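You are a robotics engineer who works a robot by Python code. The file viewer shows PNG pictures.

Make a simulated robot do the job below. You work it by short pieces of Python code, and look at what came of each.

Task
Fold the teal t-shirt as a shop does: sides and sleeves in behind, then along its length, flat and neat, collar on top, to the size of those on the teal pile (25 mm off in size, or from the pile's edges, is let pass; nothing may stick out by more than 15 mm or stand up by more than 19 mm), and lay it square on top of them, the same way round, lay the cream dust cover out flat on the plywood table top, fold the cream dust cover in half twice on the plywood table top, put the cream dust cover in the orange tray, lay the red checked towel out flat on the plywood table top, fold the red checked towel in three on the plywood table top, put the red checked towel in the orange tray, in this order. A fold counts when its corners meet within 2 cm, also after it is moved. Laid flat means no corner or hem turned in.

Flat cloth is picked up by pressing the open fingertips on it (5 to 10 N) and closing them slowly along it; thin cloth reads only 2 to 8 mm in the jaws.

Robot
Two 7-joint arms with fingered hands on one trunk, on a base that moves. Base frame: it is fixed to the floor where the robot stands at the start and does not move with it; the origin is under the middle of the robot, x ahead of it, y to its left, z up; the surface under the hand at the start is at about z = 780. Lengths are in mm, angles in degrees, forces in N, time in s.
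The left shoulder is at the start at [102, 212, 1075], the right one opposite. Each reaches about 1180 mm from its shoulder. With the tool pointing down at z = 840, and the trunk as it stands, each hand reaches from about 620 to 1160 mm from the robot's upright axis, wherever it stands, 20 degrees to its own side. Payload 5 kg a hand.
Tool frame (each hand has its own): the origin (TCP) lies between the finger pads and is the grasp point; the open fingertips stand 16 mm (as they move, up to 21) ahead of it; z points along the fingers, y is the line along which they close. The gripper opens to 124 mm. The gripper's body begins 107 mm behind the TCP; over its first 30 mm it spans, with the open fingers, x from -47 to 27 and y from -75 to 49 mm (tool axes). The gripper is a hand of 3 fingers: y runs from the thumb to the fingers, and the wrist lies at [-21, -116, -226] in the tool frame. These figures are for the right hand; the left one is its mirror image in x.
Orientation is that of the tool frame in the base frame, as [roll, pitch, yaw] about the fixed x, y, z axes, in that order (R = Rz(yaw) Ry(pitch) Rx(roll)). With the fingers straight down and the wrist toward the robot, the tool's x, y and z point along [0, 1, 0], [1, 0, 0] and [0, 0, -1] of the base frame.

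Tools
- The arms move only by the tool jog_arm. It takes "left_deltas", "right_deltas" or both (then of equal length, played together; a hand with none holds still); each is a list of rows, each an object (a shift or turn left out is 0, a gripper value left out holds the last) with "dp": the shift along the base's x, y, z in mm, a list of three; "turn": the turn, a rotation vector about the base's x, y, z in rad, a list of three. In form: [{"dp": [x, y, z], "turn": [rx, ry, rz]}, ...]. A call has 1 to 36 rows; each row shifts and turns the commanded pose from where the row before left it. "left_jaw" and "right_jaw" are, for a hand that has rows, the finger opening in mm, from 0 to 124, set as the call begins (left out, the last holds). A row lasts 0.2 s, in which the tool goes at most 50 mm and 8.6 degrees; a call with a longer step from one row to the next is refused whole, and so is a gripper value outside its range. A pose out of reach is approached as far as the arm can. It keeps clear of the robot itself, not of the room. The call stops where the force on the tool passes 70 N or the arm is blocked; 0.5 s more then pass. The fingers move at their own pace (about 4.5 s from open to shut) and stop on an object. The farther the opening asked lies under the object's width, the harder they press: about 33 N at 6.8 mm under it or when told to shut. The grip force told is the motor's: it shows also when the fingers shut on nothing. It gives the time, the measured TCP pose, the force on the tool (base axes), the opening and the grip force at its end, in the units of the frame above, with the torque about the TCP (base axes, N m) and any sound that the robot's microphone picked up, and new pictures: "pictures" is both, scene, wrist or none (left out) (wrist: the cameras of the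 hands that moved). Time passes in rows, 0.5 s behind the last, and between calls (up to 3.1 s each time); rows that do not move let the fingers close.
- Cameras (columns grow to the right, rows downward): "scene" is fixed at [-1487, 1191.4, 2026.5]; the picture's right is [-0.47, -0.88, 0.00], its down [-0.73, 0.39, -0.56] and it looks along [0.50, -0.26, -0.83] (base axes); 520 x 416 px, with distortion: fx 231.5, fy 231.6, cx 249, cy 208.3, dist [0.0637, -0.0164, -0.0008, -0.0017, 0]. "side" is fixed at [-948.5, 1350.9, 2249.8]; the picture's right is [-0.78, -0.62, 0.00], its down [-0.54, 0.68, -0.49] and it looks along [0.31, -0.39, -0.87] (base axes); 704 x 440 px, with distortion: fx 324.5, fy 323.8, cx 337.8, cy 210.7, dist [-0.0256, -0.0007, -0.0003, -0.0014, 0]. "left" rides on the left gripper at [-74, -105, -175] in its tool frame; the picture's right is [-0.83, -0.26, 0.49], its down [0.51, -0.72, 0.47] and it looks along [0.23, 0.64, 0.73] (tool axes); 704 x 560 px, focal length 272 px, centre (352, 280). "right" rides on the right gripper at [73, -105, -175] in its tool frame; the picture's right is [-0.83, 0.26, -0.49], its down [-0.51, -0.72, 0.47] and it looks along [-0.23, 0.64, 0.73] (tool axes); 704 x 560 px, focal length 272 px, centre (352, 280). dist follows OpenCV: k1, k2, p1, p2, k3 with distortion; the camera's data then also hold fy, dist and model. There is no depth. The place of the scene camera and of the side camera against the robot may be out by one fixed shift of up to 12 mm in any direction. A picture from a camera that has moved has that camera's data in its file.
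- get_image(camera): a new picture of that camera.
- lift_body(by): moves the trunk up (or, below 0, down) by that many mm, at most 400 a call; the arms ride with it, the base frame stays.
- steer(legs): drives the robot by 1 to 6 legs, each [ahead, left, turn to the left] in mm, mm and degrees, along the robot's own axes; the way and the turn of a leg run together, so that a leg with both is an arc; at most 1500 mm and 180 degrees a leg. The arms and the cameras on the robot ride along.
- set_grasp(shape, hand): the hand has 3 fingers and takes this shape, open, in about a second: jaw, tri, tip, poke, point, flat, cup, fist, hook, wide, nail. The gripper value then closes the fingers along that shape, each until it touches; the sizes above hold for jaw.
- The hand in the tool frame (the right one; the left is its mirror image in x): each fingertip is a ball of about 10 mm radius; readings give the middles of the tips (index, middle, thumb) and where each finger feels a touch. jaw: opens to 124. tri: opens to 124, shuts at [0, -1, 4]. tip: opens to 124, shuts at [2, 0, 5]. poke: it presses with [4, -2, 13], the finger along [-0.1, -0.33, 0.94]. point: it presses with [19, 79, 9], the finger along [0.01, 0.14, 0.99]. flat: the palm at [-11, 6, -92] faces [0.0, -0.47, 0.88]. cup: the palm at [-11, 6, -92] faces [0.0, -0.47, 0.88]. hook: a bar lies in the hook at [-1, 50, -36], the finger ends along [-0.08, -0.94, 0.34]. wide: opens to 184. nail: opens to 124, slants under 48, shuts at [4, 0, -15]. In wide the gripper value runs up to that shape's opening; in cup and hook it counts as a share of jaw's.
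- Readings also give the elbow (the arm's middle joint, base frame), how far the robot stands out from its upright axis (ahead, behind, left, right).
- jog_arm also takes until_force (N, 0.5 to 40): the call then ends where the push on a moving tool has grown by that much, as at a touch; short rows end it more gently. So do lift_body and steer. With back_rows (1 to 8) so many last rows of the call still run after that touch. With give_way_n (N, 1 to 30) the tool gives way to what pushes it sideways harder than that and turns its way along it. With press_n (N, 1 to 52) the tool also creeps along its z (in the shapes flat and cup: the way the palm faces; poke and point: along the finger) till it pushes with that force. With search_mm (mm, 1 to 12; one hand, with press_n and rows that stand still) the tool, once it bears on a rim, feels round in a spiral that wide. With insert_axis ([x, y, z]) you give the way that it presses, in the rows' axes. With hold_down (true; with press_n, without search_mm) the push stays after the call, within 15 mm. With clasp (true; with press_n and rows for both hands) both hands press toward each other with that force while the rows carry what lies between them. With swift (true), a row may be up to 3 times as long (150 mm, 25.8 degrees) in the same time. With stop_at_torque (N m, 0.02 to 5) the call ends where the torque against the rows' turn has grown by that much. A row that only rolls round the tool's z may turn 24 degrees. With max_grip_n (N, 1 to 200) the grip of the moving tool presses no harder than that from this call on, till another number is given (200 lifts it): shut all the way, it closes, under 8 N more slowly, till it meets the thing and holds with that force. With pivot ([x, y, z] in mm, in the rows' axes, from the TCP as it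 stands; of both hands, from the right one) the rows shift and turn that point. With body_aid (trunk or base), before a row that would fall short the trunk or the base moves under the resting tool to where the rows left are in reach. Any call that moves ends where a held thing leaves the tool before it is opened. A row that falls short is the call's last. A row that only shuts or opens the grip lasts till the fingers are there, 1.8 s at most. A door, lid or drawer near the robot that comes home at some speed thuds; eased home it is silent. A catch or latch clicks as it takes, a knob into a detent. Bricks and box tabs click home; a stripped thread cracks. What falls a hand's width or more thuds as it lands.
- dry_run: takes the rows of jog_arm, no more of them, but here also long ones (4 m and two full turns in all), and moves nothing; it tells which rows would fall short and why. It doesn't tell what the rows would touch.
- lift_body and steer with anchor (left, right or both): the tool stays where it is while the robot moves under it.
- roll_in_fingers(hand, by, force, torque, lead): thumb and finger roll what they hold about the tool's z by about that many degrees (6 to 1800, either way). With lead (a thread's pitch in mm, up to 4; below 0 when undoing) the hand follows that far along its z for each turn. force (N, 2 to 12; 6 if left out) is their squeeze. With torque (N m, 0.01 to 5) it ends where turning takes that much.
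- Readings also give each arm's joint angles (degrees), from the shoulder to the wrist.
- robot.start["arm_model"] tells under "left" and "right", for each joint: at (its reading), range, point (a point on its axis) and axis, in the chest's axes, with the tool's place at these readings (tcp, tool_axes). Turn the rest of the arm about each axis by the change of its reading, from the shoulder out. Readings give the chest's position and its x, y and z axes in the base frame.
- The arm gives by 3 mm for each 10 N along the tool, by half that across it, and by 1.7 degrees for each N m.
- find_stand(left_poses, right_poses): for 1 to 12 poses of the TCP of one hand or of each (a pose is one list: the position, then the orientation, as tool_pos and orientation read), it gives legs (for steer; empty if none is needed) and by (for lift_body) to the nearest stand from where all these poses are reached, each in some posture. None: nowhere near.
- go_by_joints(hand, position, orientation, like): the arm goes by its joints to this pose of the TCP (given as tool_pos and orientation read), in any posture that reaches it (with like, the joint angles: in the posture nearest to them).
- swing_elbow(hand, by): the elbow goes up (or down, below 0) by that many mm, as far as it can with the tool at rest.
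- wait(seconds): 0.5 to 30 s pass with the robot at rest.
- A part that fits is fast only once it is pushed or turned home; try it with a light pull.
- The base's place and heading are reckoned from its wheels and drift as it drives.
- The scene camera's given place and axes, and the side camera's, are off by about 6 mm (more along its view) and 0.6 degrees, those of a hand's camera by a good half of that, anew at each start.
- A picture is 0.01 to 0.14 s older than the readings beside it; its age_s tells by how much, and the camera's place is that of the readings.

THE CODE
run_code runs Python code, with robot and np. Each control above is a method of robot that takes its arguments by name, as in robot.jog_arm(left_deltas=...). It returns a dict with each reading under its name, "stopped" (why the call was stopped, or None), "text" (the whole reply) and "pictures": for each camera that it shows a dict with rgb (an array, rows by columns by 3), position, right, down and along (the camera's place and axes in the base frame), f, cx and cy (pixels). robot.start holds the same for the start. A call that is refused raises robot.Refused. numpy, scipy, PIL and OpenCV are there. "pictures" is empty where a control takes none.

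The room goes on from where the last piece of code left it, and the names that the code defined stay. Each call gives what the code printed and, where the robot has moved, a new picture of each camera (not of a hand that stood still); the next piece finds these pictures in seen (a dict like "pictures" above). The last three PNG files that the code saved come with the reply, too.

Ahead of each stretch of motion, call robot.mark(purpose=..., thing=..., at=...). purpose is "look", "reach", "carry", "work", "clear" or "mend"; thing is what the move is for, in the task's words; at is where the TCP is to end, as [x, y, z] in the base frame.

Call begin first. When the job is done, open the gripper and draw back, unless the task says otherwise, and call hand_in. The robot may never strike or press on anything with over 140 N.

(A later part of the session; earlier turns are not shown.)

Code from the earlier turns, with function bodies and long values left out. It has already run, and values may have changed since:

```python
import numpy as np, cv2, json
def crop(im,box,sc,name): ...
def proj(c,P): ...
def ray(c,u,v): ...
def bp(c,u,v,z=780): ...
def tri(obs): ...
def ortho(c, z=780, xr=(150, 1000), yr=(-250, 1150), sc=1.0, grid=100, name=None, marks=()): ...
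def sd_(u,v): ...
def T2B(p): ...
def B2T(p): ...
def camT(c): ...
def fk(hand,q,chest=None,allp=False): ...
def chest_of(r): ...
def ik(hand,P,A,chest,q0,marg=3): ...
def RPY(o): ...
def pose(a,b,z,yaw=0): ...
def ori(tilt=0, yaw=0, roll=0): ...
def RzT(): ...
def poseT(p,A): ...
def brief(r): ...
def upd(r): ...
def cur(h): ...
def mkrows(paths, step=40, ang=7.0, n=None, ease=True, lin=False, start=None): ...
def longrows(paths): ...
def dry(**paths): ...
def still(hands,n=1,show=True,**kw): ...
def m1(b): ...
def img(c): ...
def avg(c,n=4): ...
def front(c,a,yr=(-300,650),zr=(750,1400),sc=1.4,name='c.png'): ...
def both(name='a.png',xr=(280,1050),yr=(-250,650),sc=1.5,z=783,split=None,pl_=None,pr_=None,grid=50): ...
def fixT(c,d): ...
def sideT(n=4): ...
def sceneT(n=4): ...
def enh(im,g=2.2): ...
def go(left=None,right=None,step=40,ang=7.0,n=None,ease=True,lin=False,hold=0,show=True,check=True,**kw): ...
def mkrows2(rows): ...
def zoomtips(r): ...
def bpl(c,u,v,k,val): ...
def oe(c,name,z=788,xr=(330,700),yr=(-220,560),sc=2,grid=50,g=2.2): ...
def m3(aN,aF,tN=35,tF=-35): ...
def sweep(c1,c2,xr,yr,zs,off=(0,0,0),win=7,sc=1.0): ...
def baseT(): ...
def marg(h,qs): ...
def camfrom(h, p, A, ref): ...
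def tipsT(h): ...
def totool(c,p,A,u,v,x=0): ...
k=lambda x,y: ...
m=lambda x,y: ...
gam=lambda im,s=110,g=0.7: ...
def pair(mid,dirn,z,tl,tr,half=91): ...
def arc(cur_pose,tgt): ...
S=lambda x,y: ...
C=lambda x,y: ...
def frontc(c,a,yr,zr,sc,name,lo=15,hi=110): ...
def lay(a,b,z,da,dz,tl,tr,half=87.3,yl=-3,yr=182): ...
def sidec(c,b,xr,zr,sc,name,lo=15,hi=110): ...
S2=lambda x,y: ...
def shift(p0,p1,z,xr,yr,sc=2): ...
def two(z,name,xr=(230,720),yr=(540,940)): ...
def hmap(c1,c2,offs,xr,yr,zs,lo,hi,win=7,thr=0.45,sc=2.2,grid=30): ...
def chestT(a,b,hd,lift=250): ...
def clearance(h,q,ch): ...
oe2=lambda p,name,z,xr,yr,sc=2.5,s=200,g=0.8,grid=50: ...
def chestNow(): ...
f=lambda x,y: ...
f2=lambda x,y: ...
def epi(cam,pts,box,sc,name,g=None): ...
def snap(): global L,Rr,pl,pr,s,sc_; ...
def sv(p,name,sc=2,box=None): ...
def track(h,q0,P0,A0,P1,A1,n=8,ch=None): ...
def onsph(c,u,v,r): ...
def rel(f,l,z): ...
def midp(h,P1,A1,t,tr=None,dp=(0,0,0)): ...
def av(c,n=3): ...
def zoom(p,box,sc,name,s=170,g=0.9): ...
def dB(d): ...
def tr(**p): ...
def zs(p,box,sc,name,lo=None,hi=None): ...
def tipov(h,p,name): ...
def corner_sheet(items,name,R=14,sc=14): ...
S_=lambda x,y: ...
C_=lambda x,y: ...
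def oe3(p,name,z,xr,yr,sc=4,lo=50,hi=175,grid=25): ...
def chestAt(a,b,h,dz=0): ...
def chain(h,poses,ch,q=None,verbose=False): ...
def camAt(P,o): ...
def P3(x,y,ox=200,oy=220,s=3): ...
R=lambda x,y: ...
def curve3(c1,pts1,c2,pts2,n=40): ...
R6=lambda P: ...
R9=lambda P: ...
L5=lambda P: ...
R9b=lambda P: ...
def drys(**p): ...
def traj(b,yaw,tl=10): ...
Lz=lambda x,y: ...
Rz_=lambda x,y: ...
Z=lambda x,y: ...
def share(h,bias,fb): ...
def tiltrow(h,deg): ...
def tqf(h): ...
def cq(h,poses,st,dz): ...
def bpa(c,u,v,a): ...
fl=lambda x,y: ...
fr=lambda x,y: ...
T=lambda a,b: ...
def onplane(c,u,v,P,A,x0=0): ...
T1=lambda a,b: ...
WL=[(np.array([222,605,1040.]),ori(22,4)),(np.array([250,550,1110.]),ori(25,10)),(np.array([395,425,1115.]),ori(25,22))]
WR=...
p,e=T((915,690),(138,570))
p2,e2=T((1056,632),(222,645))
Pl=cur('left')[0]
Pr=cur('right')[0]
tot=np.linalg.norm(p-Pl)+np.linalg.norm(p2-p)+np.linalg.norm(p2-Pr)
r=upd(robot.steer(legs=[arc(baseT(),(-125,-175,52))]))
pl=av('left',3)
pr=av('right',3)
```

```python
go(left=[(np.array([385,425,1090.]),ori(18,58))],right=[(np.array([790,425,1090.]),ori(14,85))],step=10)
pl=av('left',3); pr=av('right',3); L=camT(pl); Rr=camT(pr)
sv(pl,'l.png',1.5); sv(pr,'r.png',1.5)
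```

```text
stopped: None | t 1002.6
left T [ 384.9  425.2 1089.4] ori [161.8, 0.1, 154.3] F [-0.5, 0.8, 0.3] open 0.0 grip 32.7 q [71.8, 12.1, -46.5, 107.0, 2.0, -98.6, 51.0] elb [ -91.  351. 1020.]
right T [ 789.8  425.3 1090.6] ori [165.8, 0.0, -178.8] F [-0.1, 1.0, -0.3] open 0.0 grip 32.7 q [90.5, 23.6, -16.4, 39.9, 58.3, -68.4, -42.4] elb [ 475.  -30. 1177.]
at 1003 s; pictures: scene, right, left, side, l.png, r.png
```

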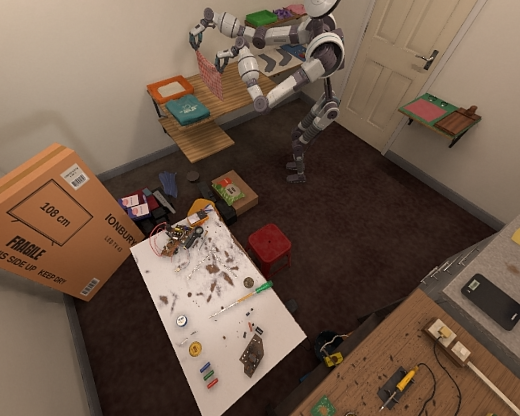

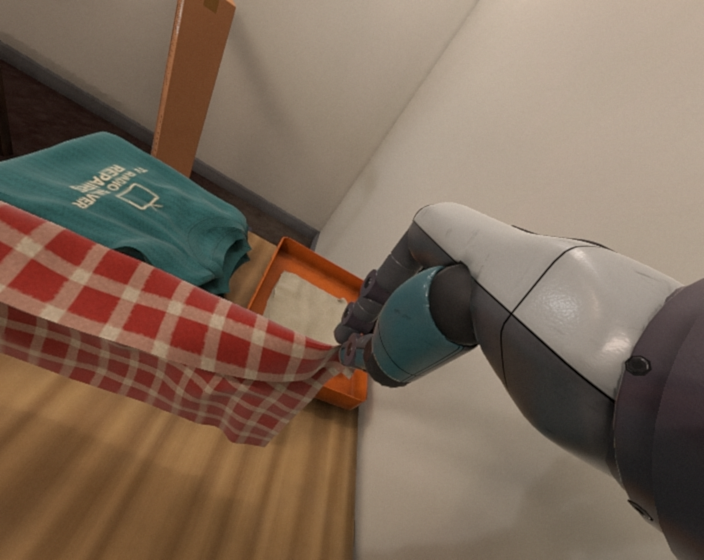

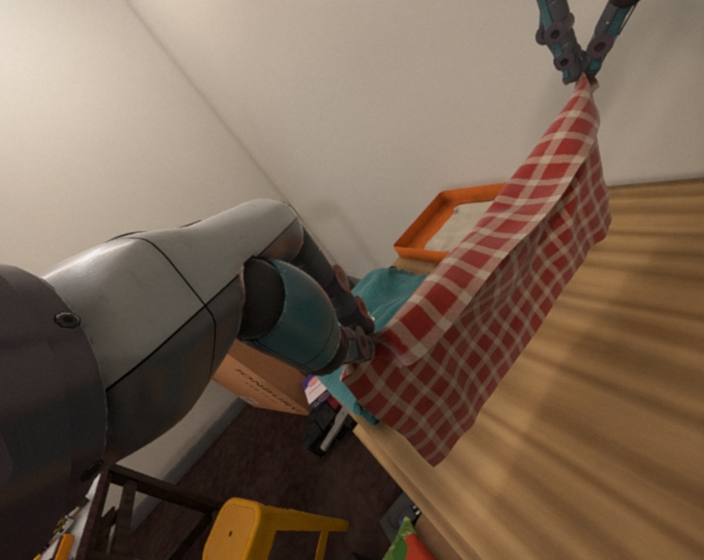

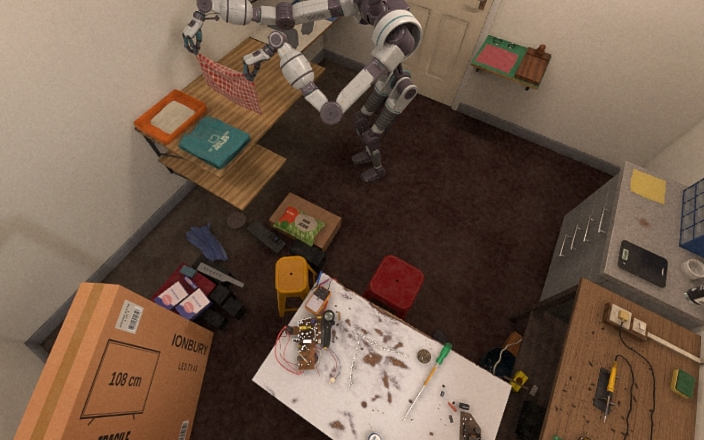

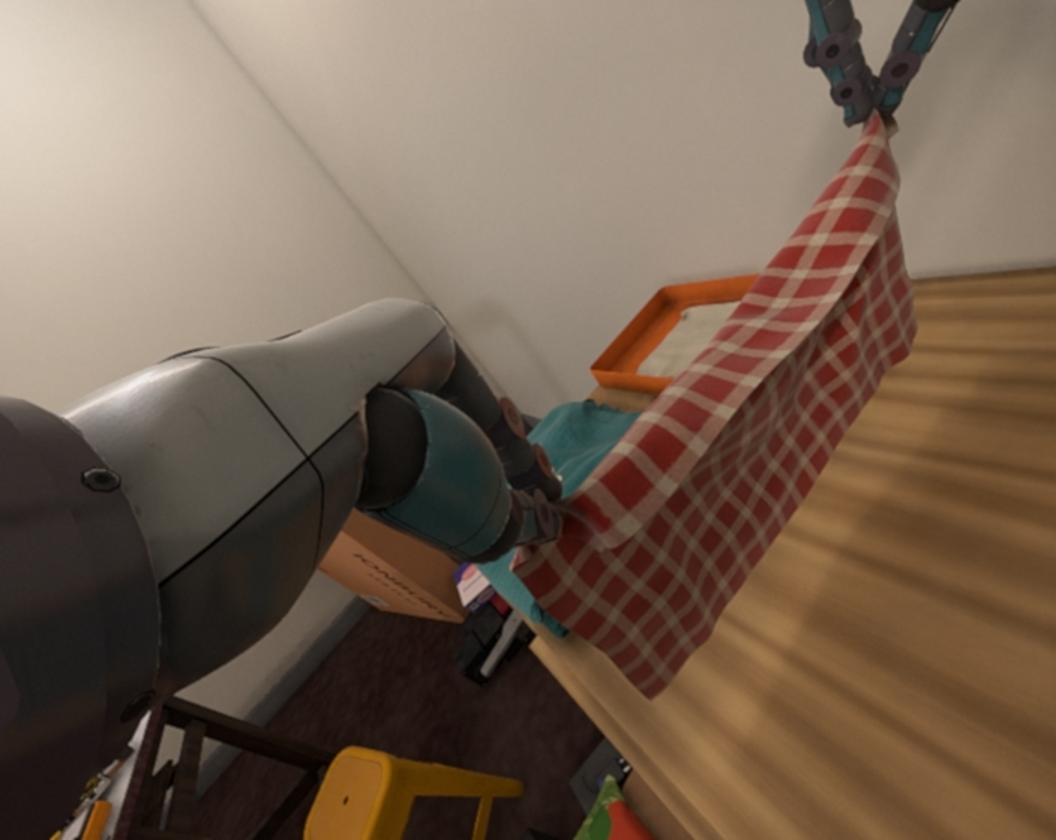

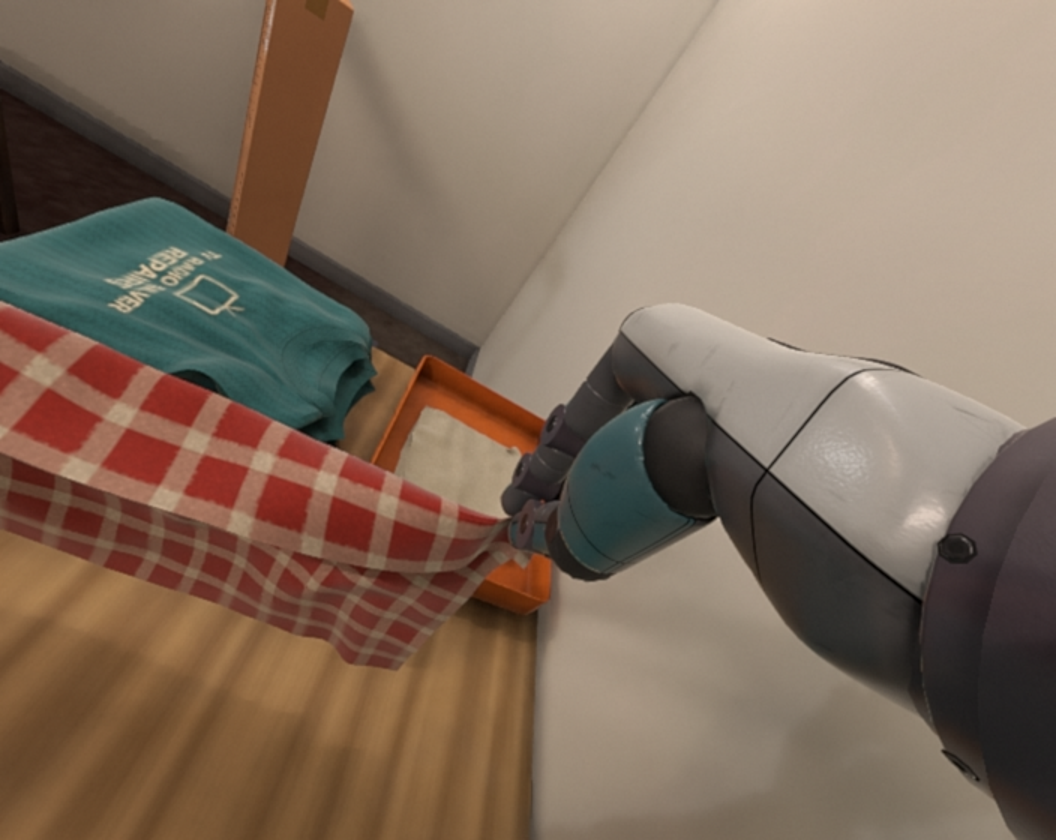

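```python
print('far bottom',T((911,354),(399,669)))
def bpb(c,u,v,b):
    p0=np.r_[np.array(bp(c,u,v,700.),float)[:2],700.]; p1=np.r_[np.array(bp(c,u,v,800.),float)[:2],800.]
    t=(b-p0[1])/(p1[1]-p0[1]); return (p0+t*(p1-p0)).round(0)
print('near bottom',[bpb(L,650/1.5-2,698/1.5,b) for b in (415,425,435)])
print('crest',[bpb(L,u/1.5-2,v/1.5,425) for u,v in [(620,445),(700,355),(760,277),(830,182)]])
for a,b in (((868,240),(315,548)),((848,272),(238,527)),((826,303),(160,503)),((803,333),(74,472))):
    print(T(a,b))
print('table edge',[bp(L,u/1.5-2,v/1.5,781).round(0) for u,v in [(540,660),(600,735),(690,835)]])
print('wall',[bp(Rr,u/1.5,v/1.5,781).round(0) for u,v in [(538,620),(533,830)]])
```

```text
far bottom (array([826.82565022, 434.68770644, 798.80629361]), [array([-0.4, -0.1]), array([-0.1,  0.4])])
near bottom [array([352., 415., 901.]), array([351., 425., 881.]), array([350., 435., 861.])]
crest [array([ 449.,  425., 1066.]), array([ 532.,  425., 1062.]), array([ 608.,  425., 1065.]), array([ 712.,  425., 1071.])]
(array([ 704.45216056,  402.39957796, 1022.78648206]), [array([2. , 0.3]), array([ 1. , -2.6])])
(array([ 668.93578135,  401.17624588, 1020.22231611]), [array([2.5, 0.5]), array([ 1.6, -3.3])])
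(array([ 635.74777783,  401.21302914, 1018.32787228]), [array([3.1, 0.7]), array([ 2.4, -4.3])])
(array([ 602.48530382,  401.2201348 , 1018.94810325]), [array([3.2, 0.9]), array([ 2.9, -4.5])])
table edge [array([289., 603., 781.]), array([289., 494., 781.]), array([295., 394., 781.])]
wall [array([995., 539., 781.]), array([998., 344., 781.])]
at 1003 s; pictures: none, as the robot has not moved
```

```python
AL=ori(12,60); AR=ori(10,86)
WL=[(np.array([380,410,1072.]),ori(17,58)),(np.array([365,295,958.]),ori(14,59)),(np.array([357,195,875.]),AL),(np.array([355,140,866.]),AL)]
WR=[(np.array([787,410,1072.]),ori(14,85)),(np.array([774,295,958.]),ori(12,85)),(np.array([767,195,875.]),AR),(np.array([765,140,866.]),AR)]
go(left=WL,right=WR,step=16)
pl=av('left',3); pr=av('right',3); L=camT(pl); Rr=camT(pr)
sv(pl,'l.png',1.5); sv(pr,'r.png',1.5)
ps=av('side',3); zs(ps,(150,20,400,220),4.5,'s.png',0,200)
```

```text
stopped: None | t 1008.8
left T [354.9 140.3 866.3] ori [168.1, -0.1, 156.3] F [0.0, 0.9, 0.2] open 0.0 grip 33.0 q [50.8, 3.3, -68.8, 112.2, -19.4, -106.8, 68.8] elb [-108.  197.  891.]
right T [765.1 140.2 865.3] ori [170.3, 0.0, -177.7] F [0.2, 0.9, 0.0] open 0.0 grip 32.9 q [48.4, 41.3, -2.2, 73.2, 70.7, -68.8, -45.9] elb [ 439. -292.  997.]
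at 1010 s; pictures: scene, right, left, side, l.png, r.png, s.png
```

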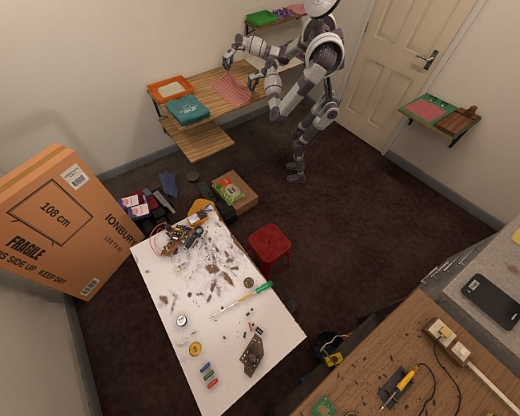

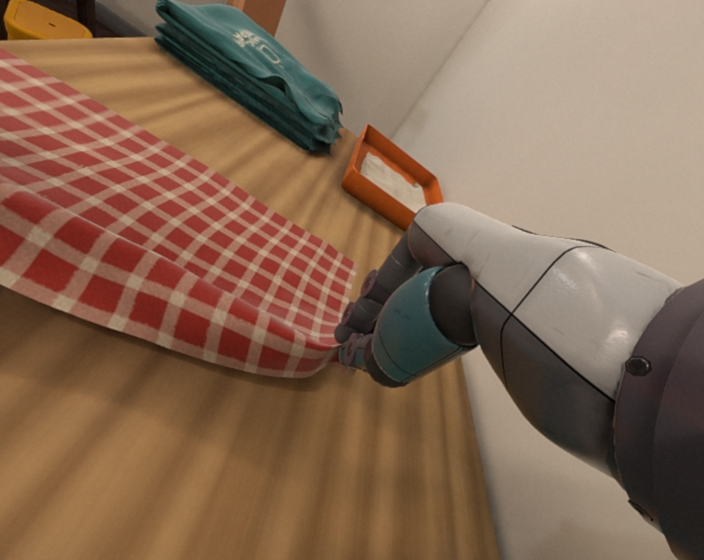

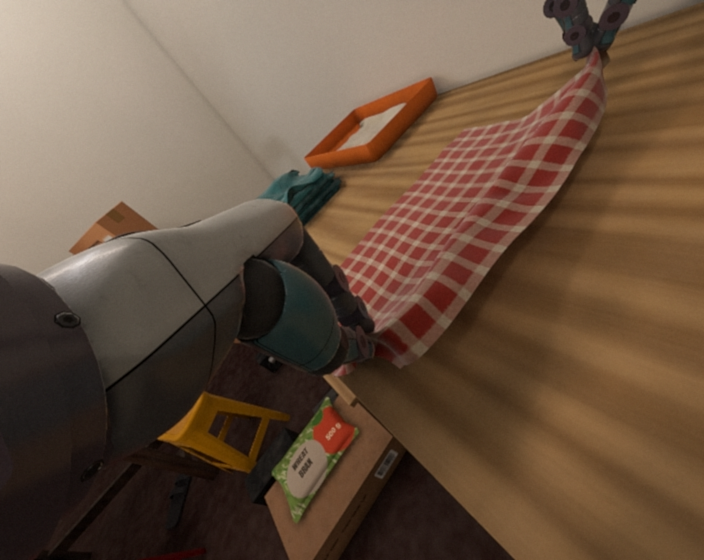

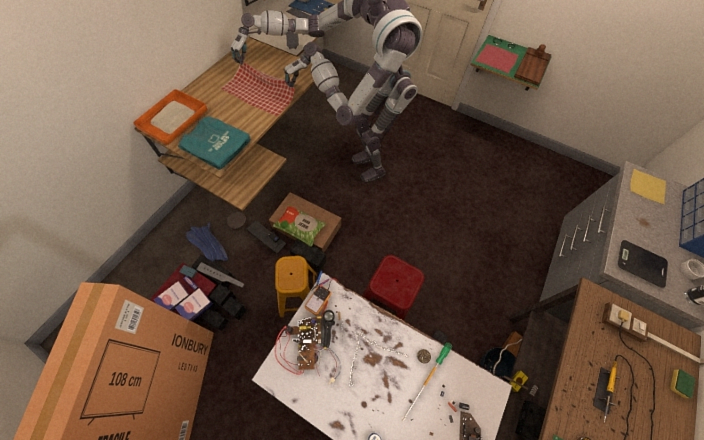

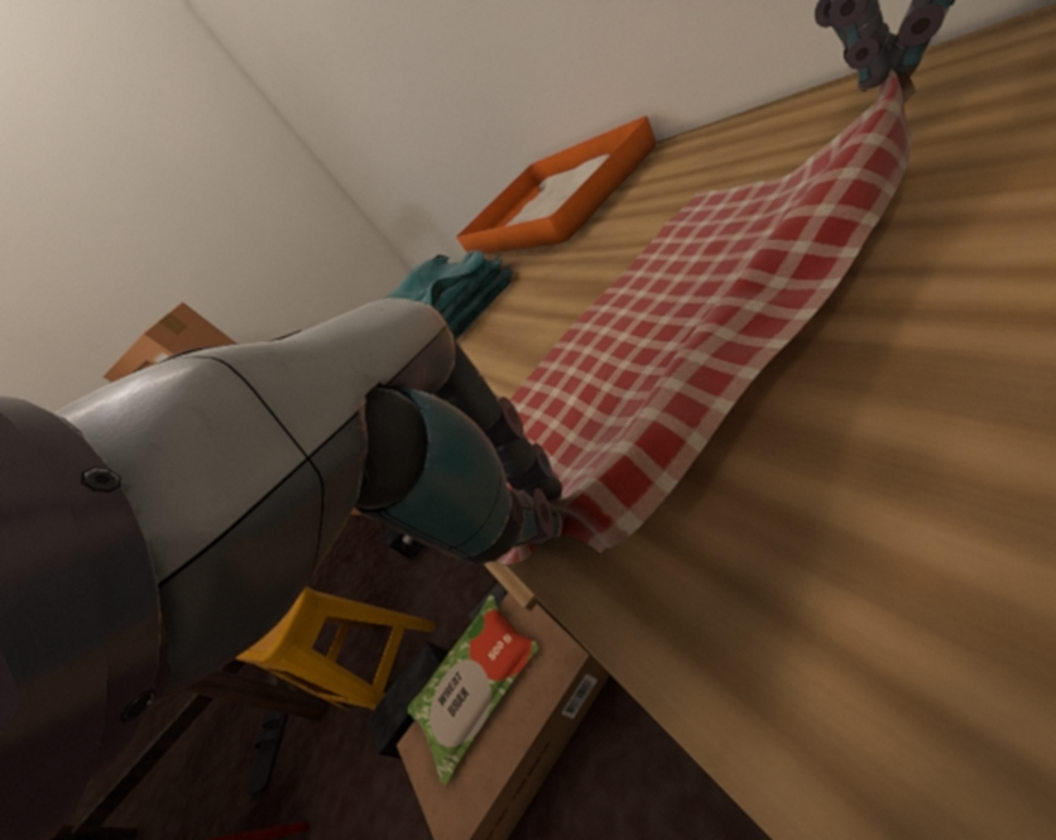

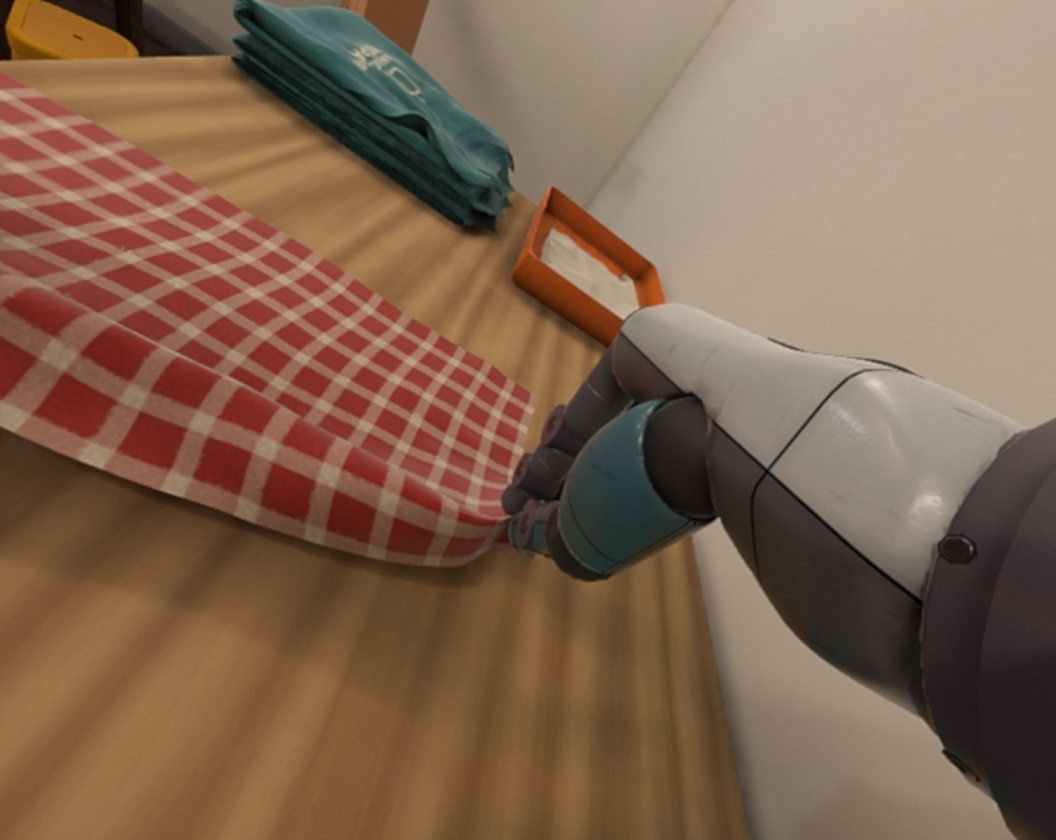

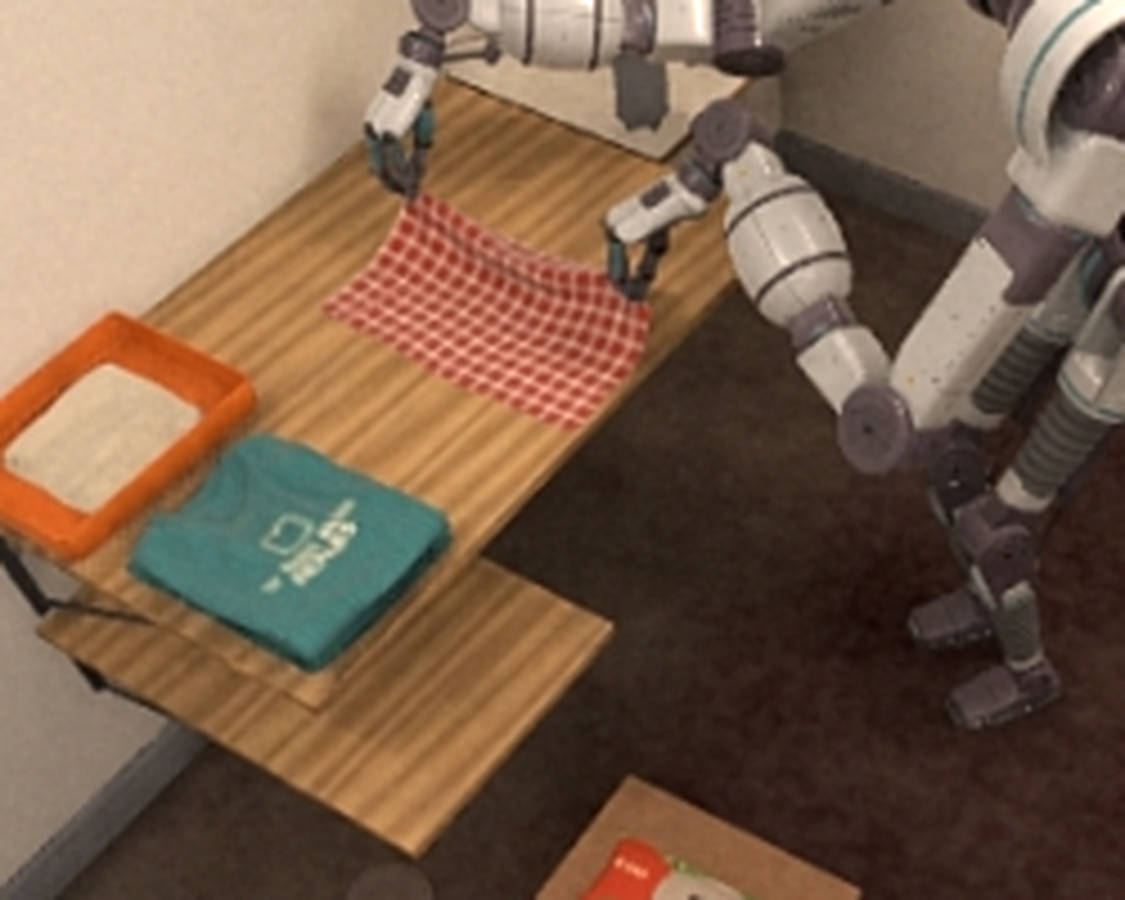

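```python
print([bpb(Rr,u/1.5,v/1.5,b) for u,v in [(92,467),(243,520)] for b in (100,110)])
WL=[(np.array([354,141,835.]),AL),(np.array([353,132,815.]),AL),(np.array([352,124,804.]),AL)]
WR=[(np.array([765,141,835.]),AR),(np.array([765,132,815.]),AR),(np.array([765,124,804.]),AR)]
go(left=WL,right=WR,step=7)
pl=av('left',3); pr=av('right',3); L=camT(pl); Rr=camT(pr)
sv(pl,'l.png',1.5); sv(pr,'r.png',1.5)
```

```text
[array([590., 100., 817.]), array([580., 110., 793.]), array([648., 100., 820.]), array([644., 110., 797.])]
stopped: None | t 1013.3
left T [352.1 124.1 803.5] ori [168.1, -0.1, 156.3] F [-0.2, 1.1, 0.3] open 0.0 grip 33.3 q [47.4, 4.2, -71.7, 108.0, -22.2, -101.7, 72.9] elb [-130.  180.  876.]
right T [764.6 124.5 804.5] ori [169.9, 0.2, -177.8] F [0.4, 0.8, 0.4] open 0.0 grip 33.2 q [45.1, 39.9, -1.2, 69.7, 72.0, -65.0, -51.6] elb [ 423. -299.  979.]
at 1013 s; pictures: scene, right, left, side, l.png, r.png
```

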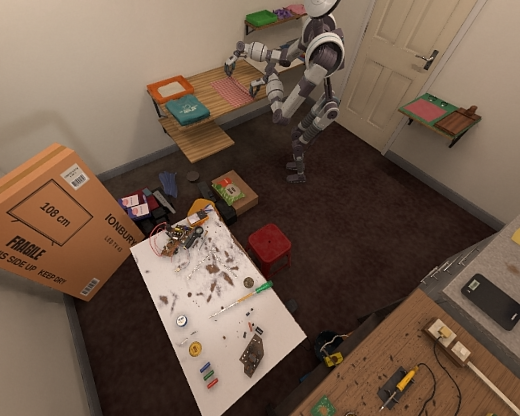

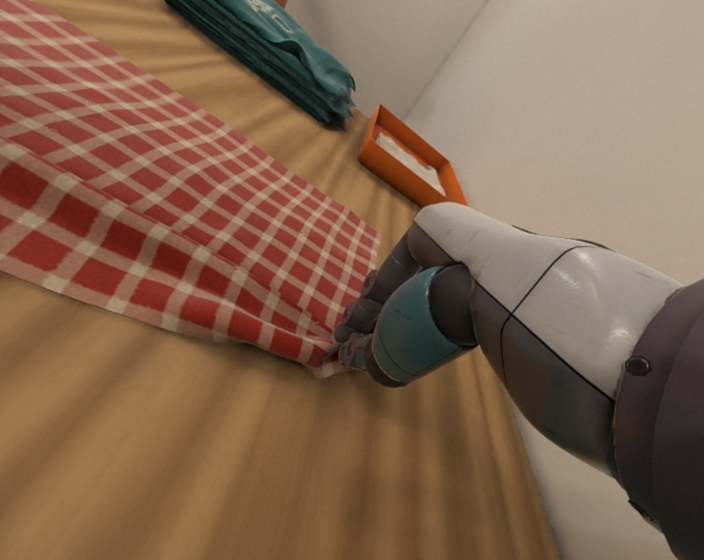

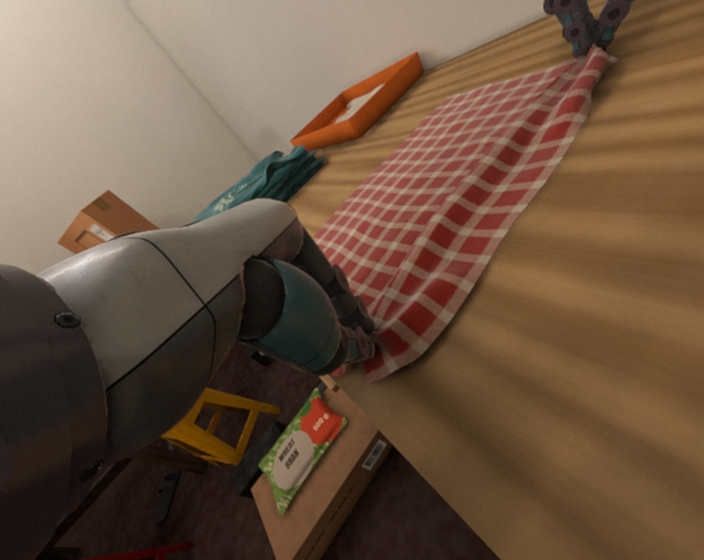

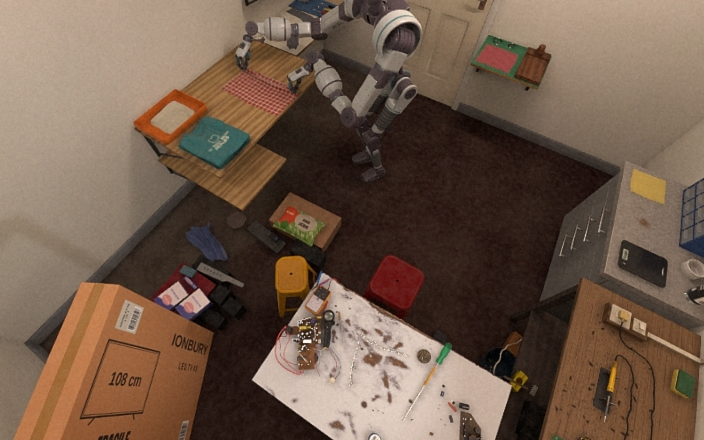

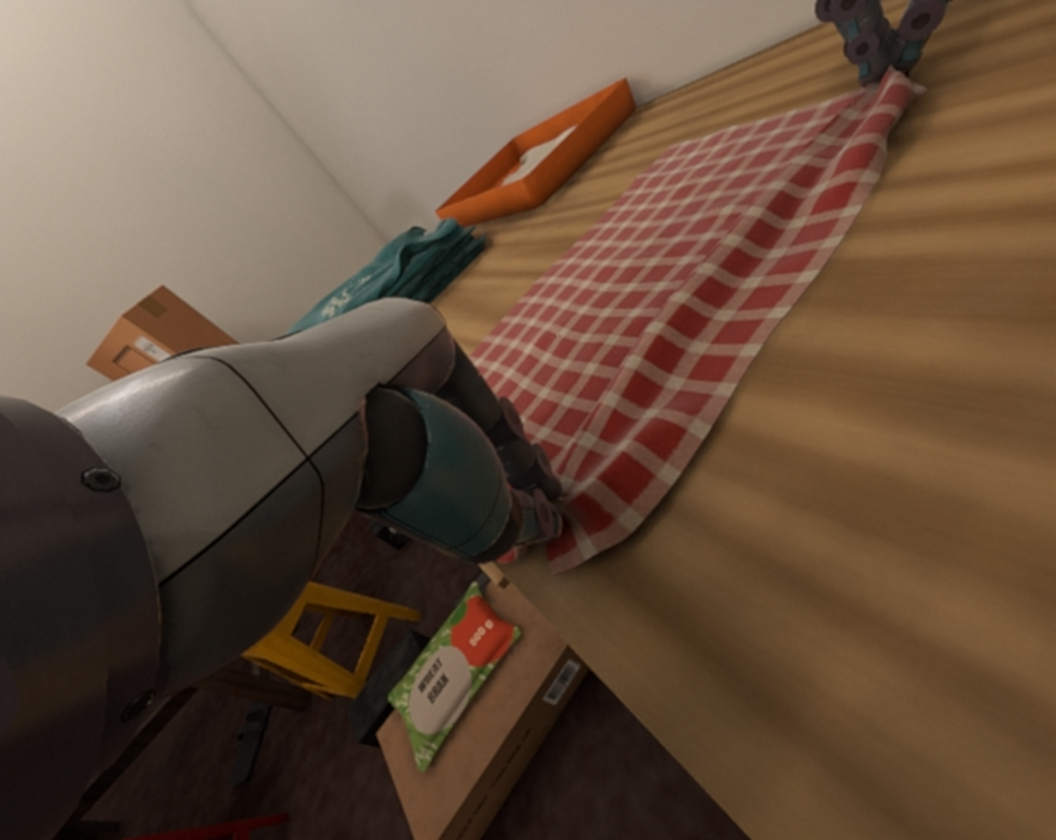

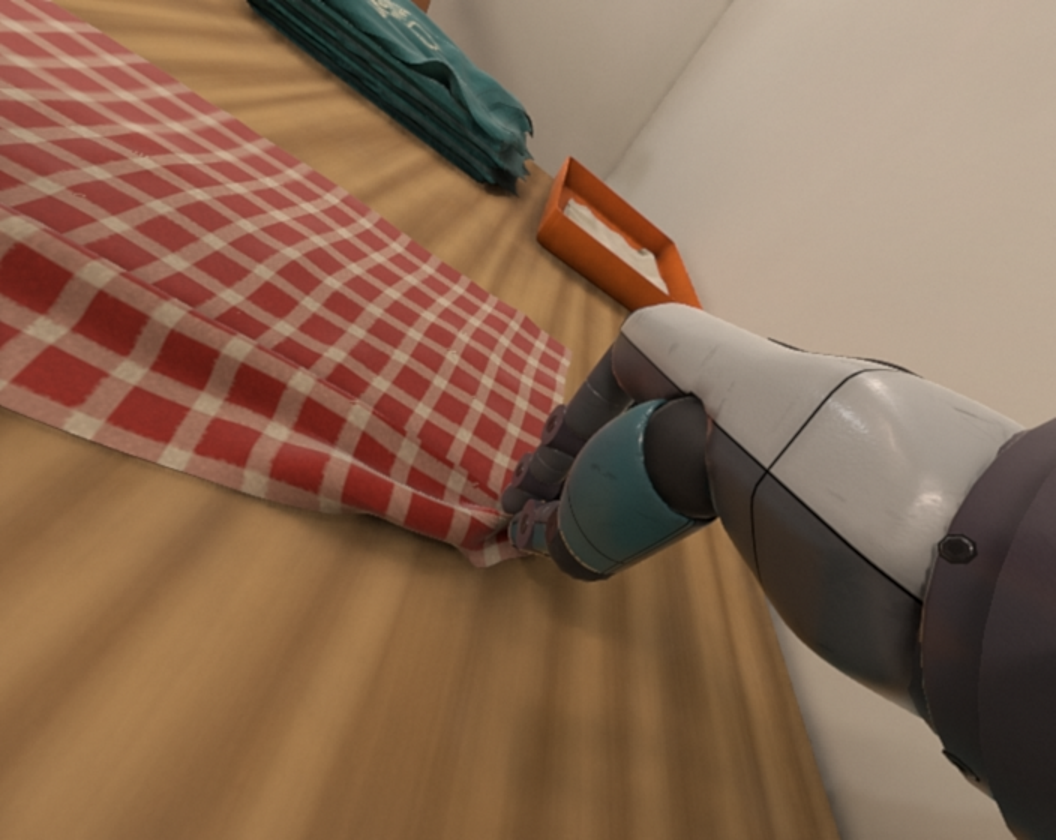

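```python
robot.mark(purpose='work',thing='red checked towel',at=list(map(float,T2B(np.array([765,124,800.])))))
still(['left','right'],4,press_n=4,left_jaw=0,right_jaw=0)
r=upd(robot.jog_arm(left_deltas=[{'dp':dB([0.8,-0.5,0])}]*10,right_deltas=[{'dp':dB([0.4,-0.3,0])}]*10,press_n=4,left_jaw=46,right_jaw=46)); brief(r)
print(tipsT('left'),tipsT('right'))
pl=av('left',3); pr=av('right',3); L=camT(pl); Rr=camT(pr)
sv(pl,'l.png',1.5); sv(pr,'r.png',1.5)
```

```text
stopped: None | t 1014.6
left T [352.9 125.1 798.7] ori [168.1, -0.1, 156.3] F [-0.1, 0.9, 1.0] open 0.0 grip 33.2 q [47.2, 4.3, -71.7, 107.5, -22.3, -101.2, 73.1] elb [-131.  179.  875.]
right T [764.8 125.1 800.3] ori [169.9, 0.2, -177.8] F [0.3, 0.8, 0.5] open 0.0 grip 33.4 q [45.2, 39.6, -1.3, 69.2, 72.0, -64.7, -52.1] elb [ 422. -297.  978.]
stopped: None | t 1018.1
left T [360.2 119.2 803.3] ori [168.2, -0.1, 156.3] F [-0.6, 1.2, 2.5] open 46.5 grip 0.1 q [47.4, 3.0, -71.6, 106.7, -22.4, -101.6, 72.8] elb [-121.  174.  876.]
right T [768.  121.9 797.8] ori [170.1, 0.2, -177.9] F [-0.3, 1.1, 3.7] open 45.9 grip 0.1 q [45.4, 39.7, -1.3, 68.3, 72.2, -64.8, -52.7] elb [ 423. -296.  979.]
[[385.3 143.7 805.2]
 [363.6 155.2 805.4]
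 [345.1  90.6 792.4]] [[762.  154.9 797.9]
 [786.4 153.8 798.6]
 [764.7  88.9 787.1]]
at 1018 s; pictures: scene, right, left, side, l.png, r.png
```

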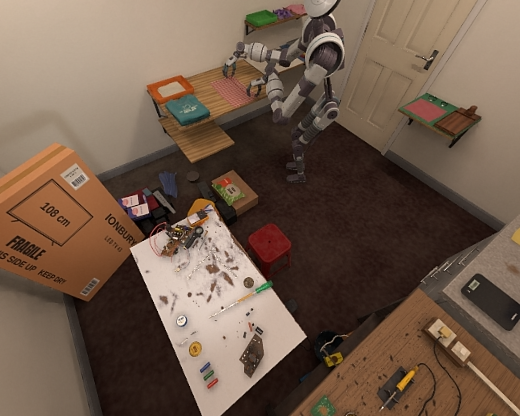

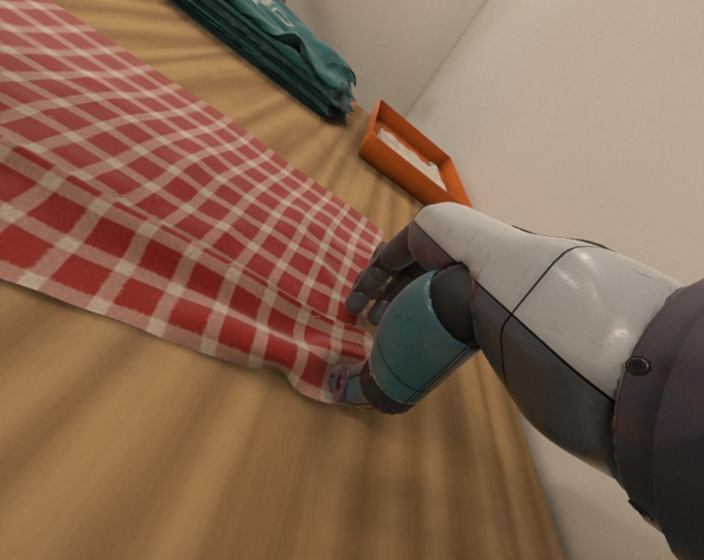

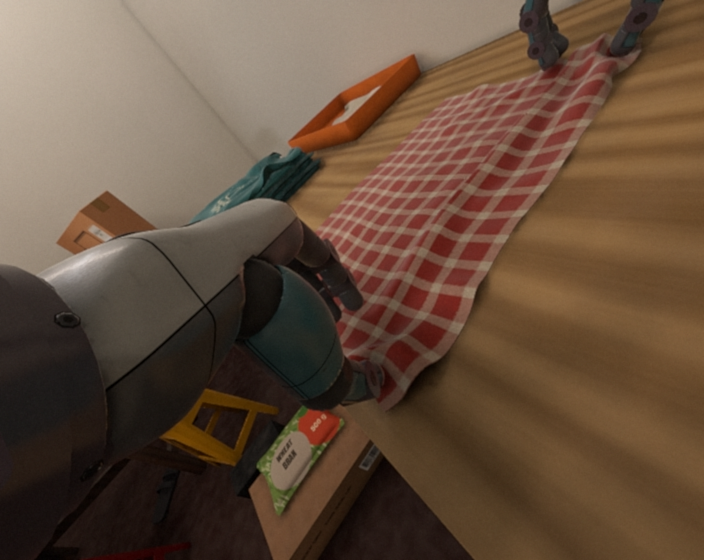

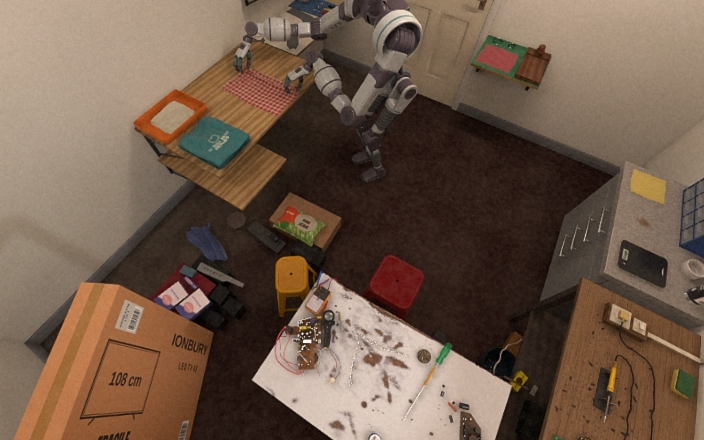

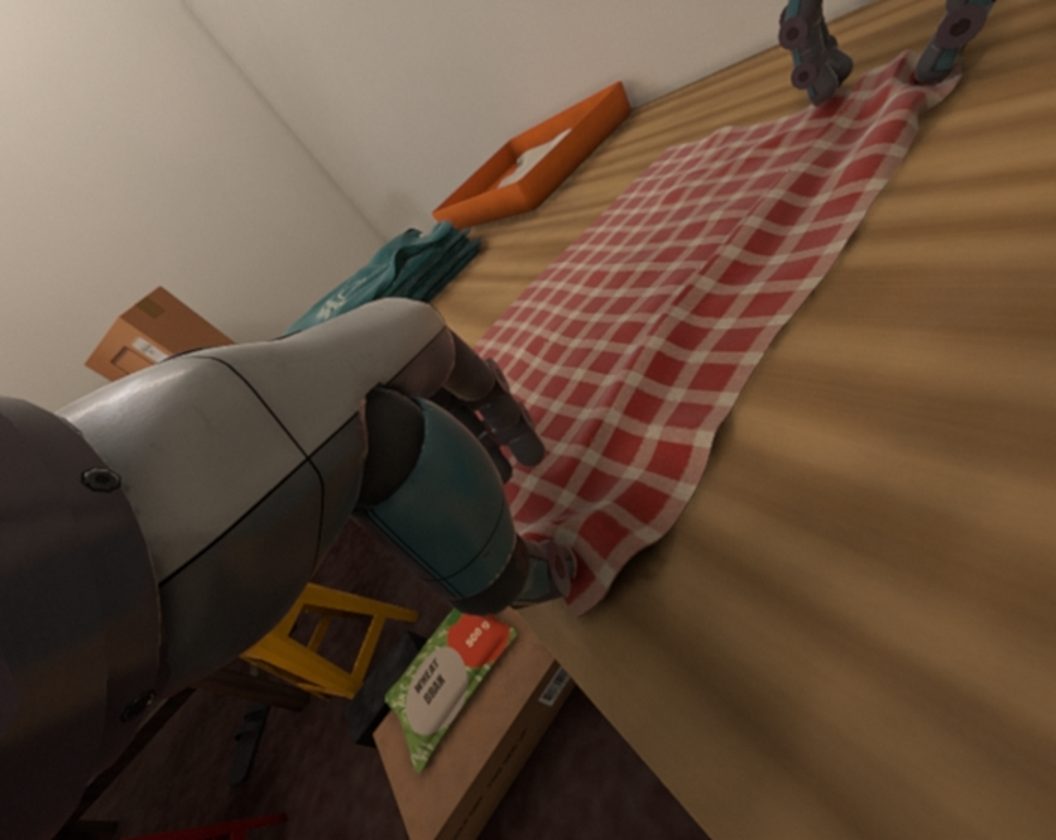

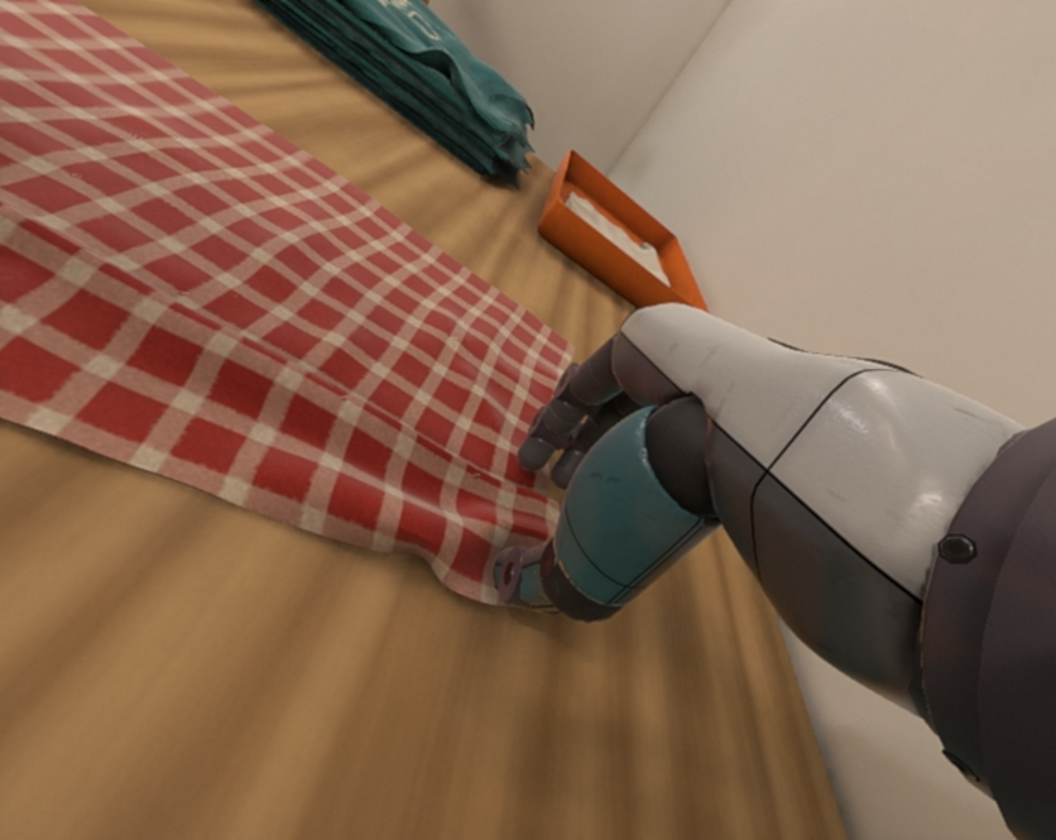

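```python
r=upd(robot.jog_arm(left_deltas=[{'dp':dB([-1.0,-3.2,0])}]*8,right_deltas=[{'dp':dB([1.0,-3.2,0])}]*8,press_n=4,left_jaw=46,right_jaw=46)); brief(r)
robot.mark(purpose='clear',thing='red checked towel',at=list(map(float,T2B(np.array([700,120,960.])))))
Pl=cur('left')[0]; Pr=cur('right')[0]
go(left=[(Pl+[0,0,25],AL),(np.array([370,130,960.]),ori(12,45))],right=[(Pr+[0,0,25],AR),(np.array([680,80,960.]),ori(8,70))],step=25,left_jaw=46,right_jaw=46)
pl=av('left',3); pr=av('right',3); L=camT(pl); Rr=camT(pr)
oe3(pl,'ol.png',784,(270,850),(20,440),sc=1.9,lo=0,hi=200,grid=50)
oe3(pr,'or.png',784,(270,850),(20,440),sc=1.9,lo=0,hi=200,grid=50)
```

```text
stopped: None | t 1020.5
left T [352.8  93.9 802.8] ori [168.3, 0.0, 156.2] F [0.1, 3.4, 8.1] open 46.5 grip 0.1 q [45.9, 2.0, -73.0, 107.5, -24.4, -103.1, 73.1] elb [-122.  160.  870.]
right T [775.7  96.5 797.9] ori [170.1, 0.3, -177.9] F [0.1, 2.3, 5.8] open 45.9 grip 0.1 q [43.8, 41.1, 0.2, 68.3, 73.9, -65.4, -54.4] elb [ 423. -311.  982.]
stopped: None | t 1023.0
left T [370.8 129.9 956.9] ori [167.8, 0.1, 141.3] F [-0.3, 1.0, 0.1] open 47.1 grip 0.2 q [55.7, 2.3, -64.4, 119.1, -9.8, -105.5, 55.5] elb [-80. 221. 915.]
right T [680.5  80.5 957.5] ori [171.8, -0.2, 166.6] F [0.6, 0.6, 0.1] open 45.6 grip 0.1 q [32.4, 47.9, 7.0, 103.3, 60.0, -70.9, -11.7] elb [ 412. -398.  997.]
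at 1023 s; pictures: scene, right, left, side, ol.png, or.png
```

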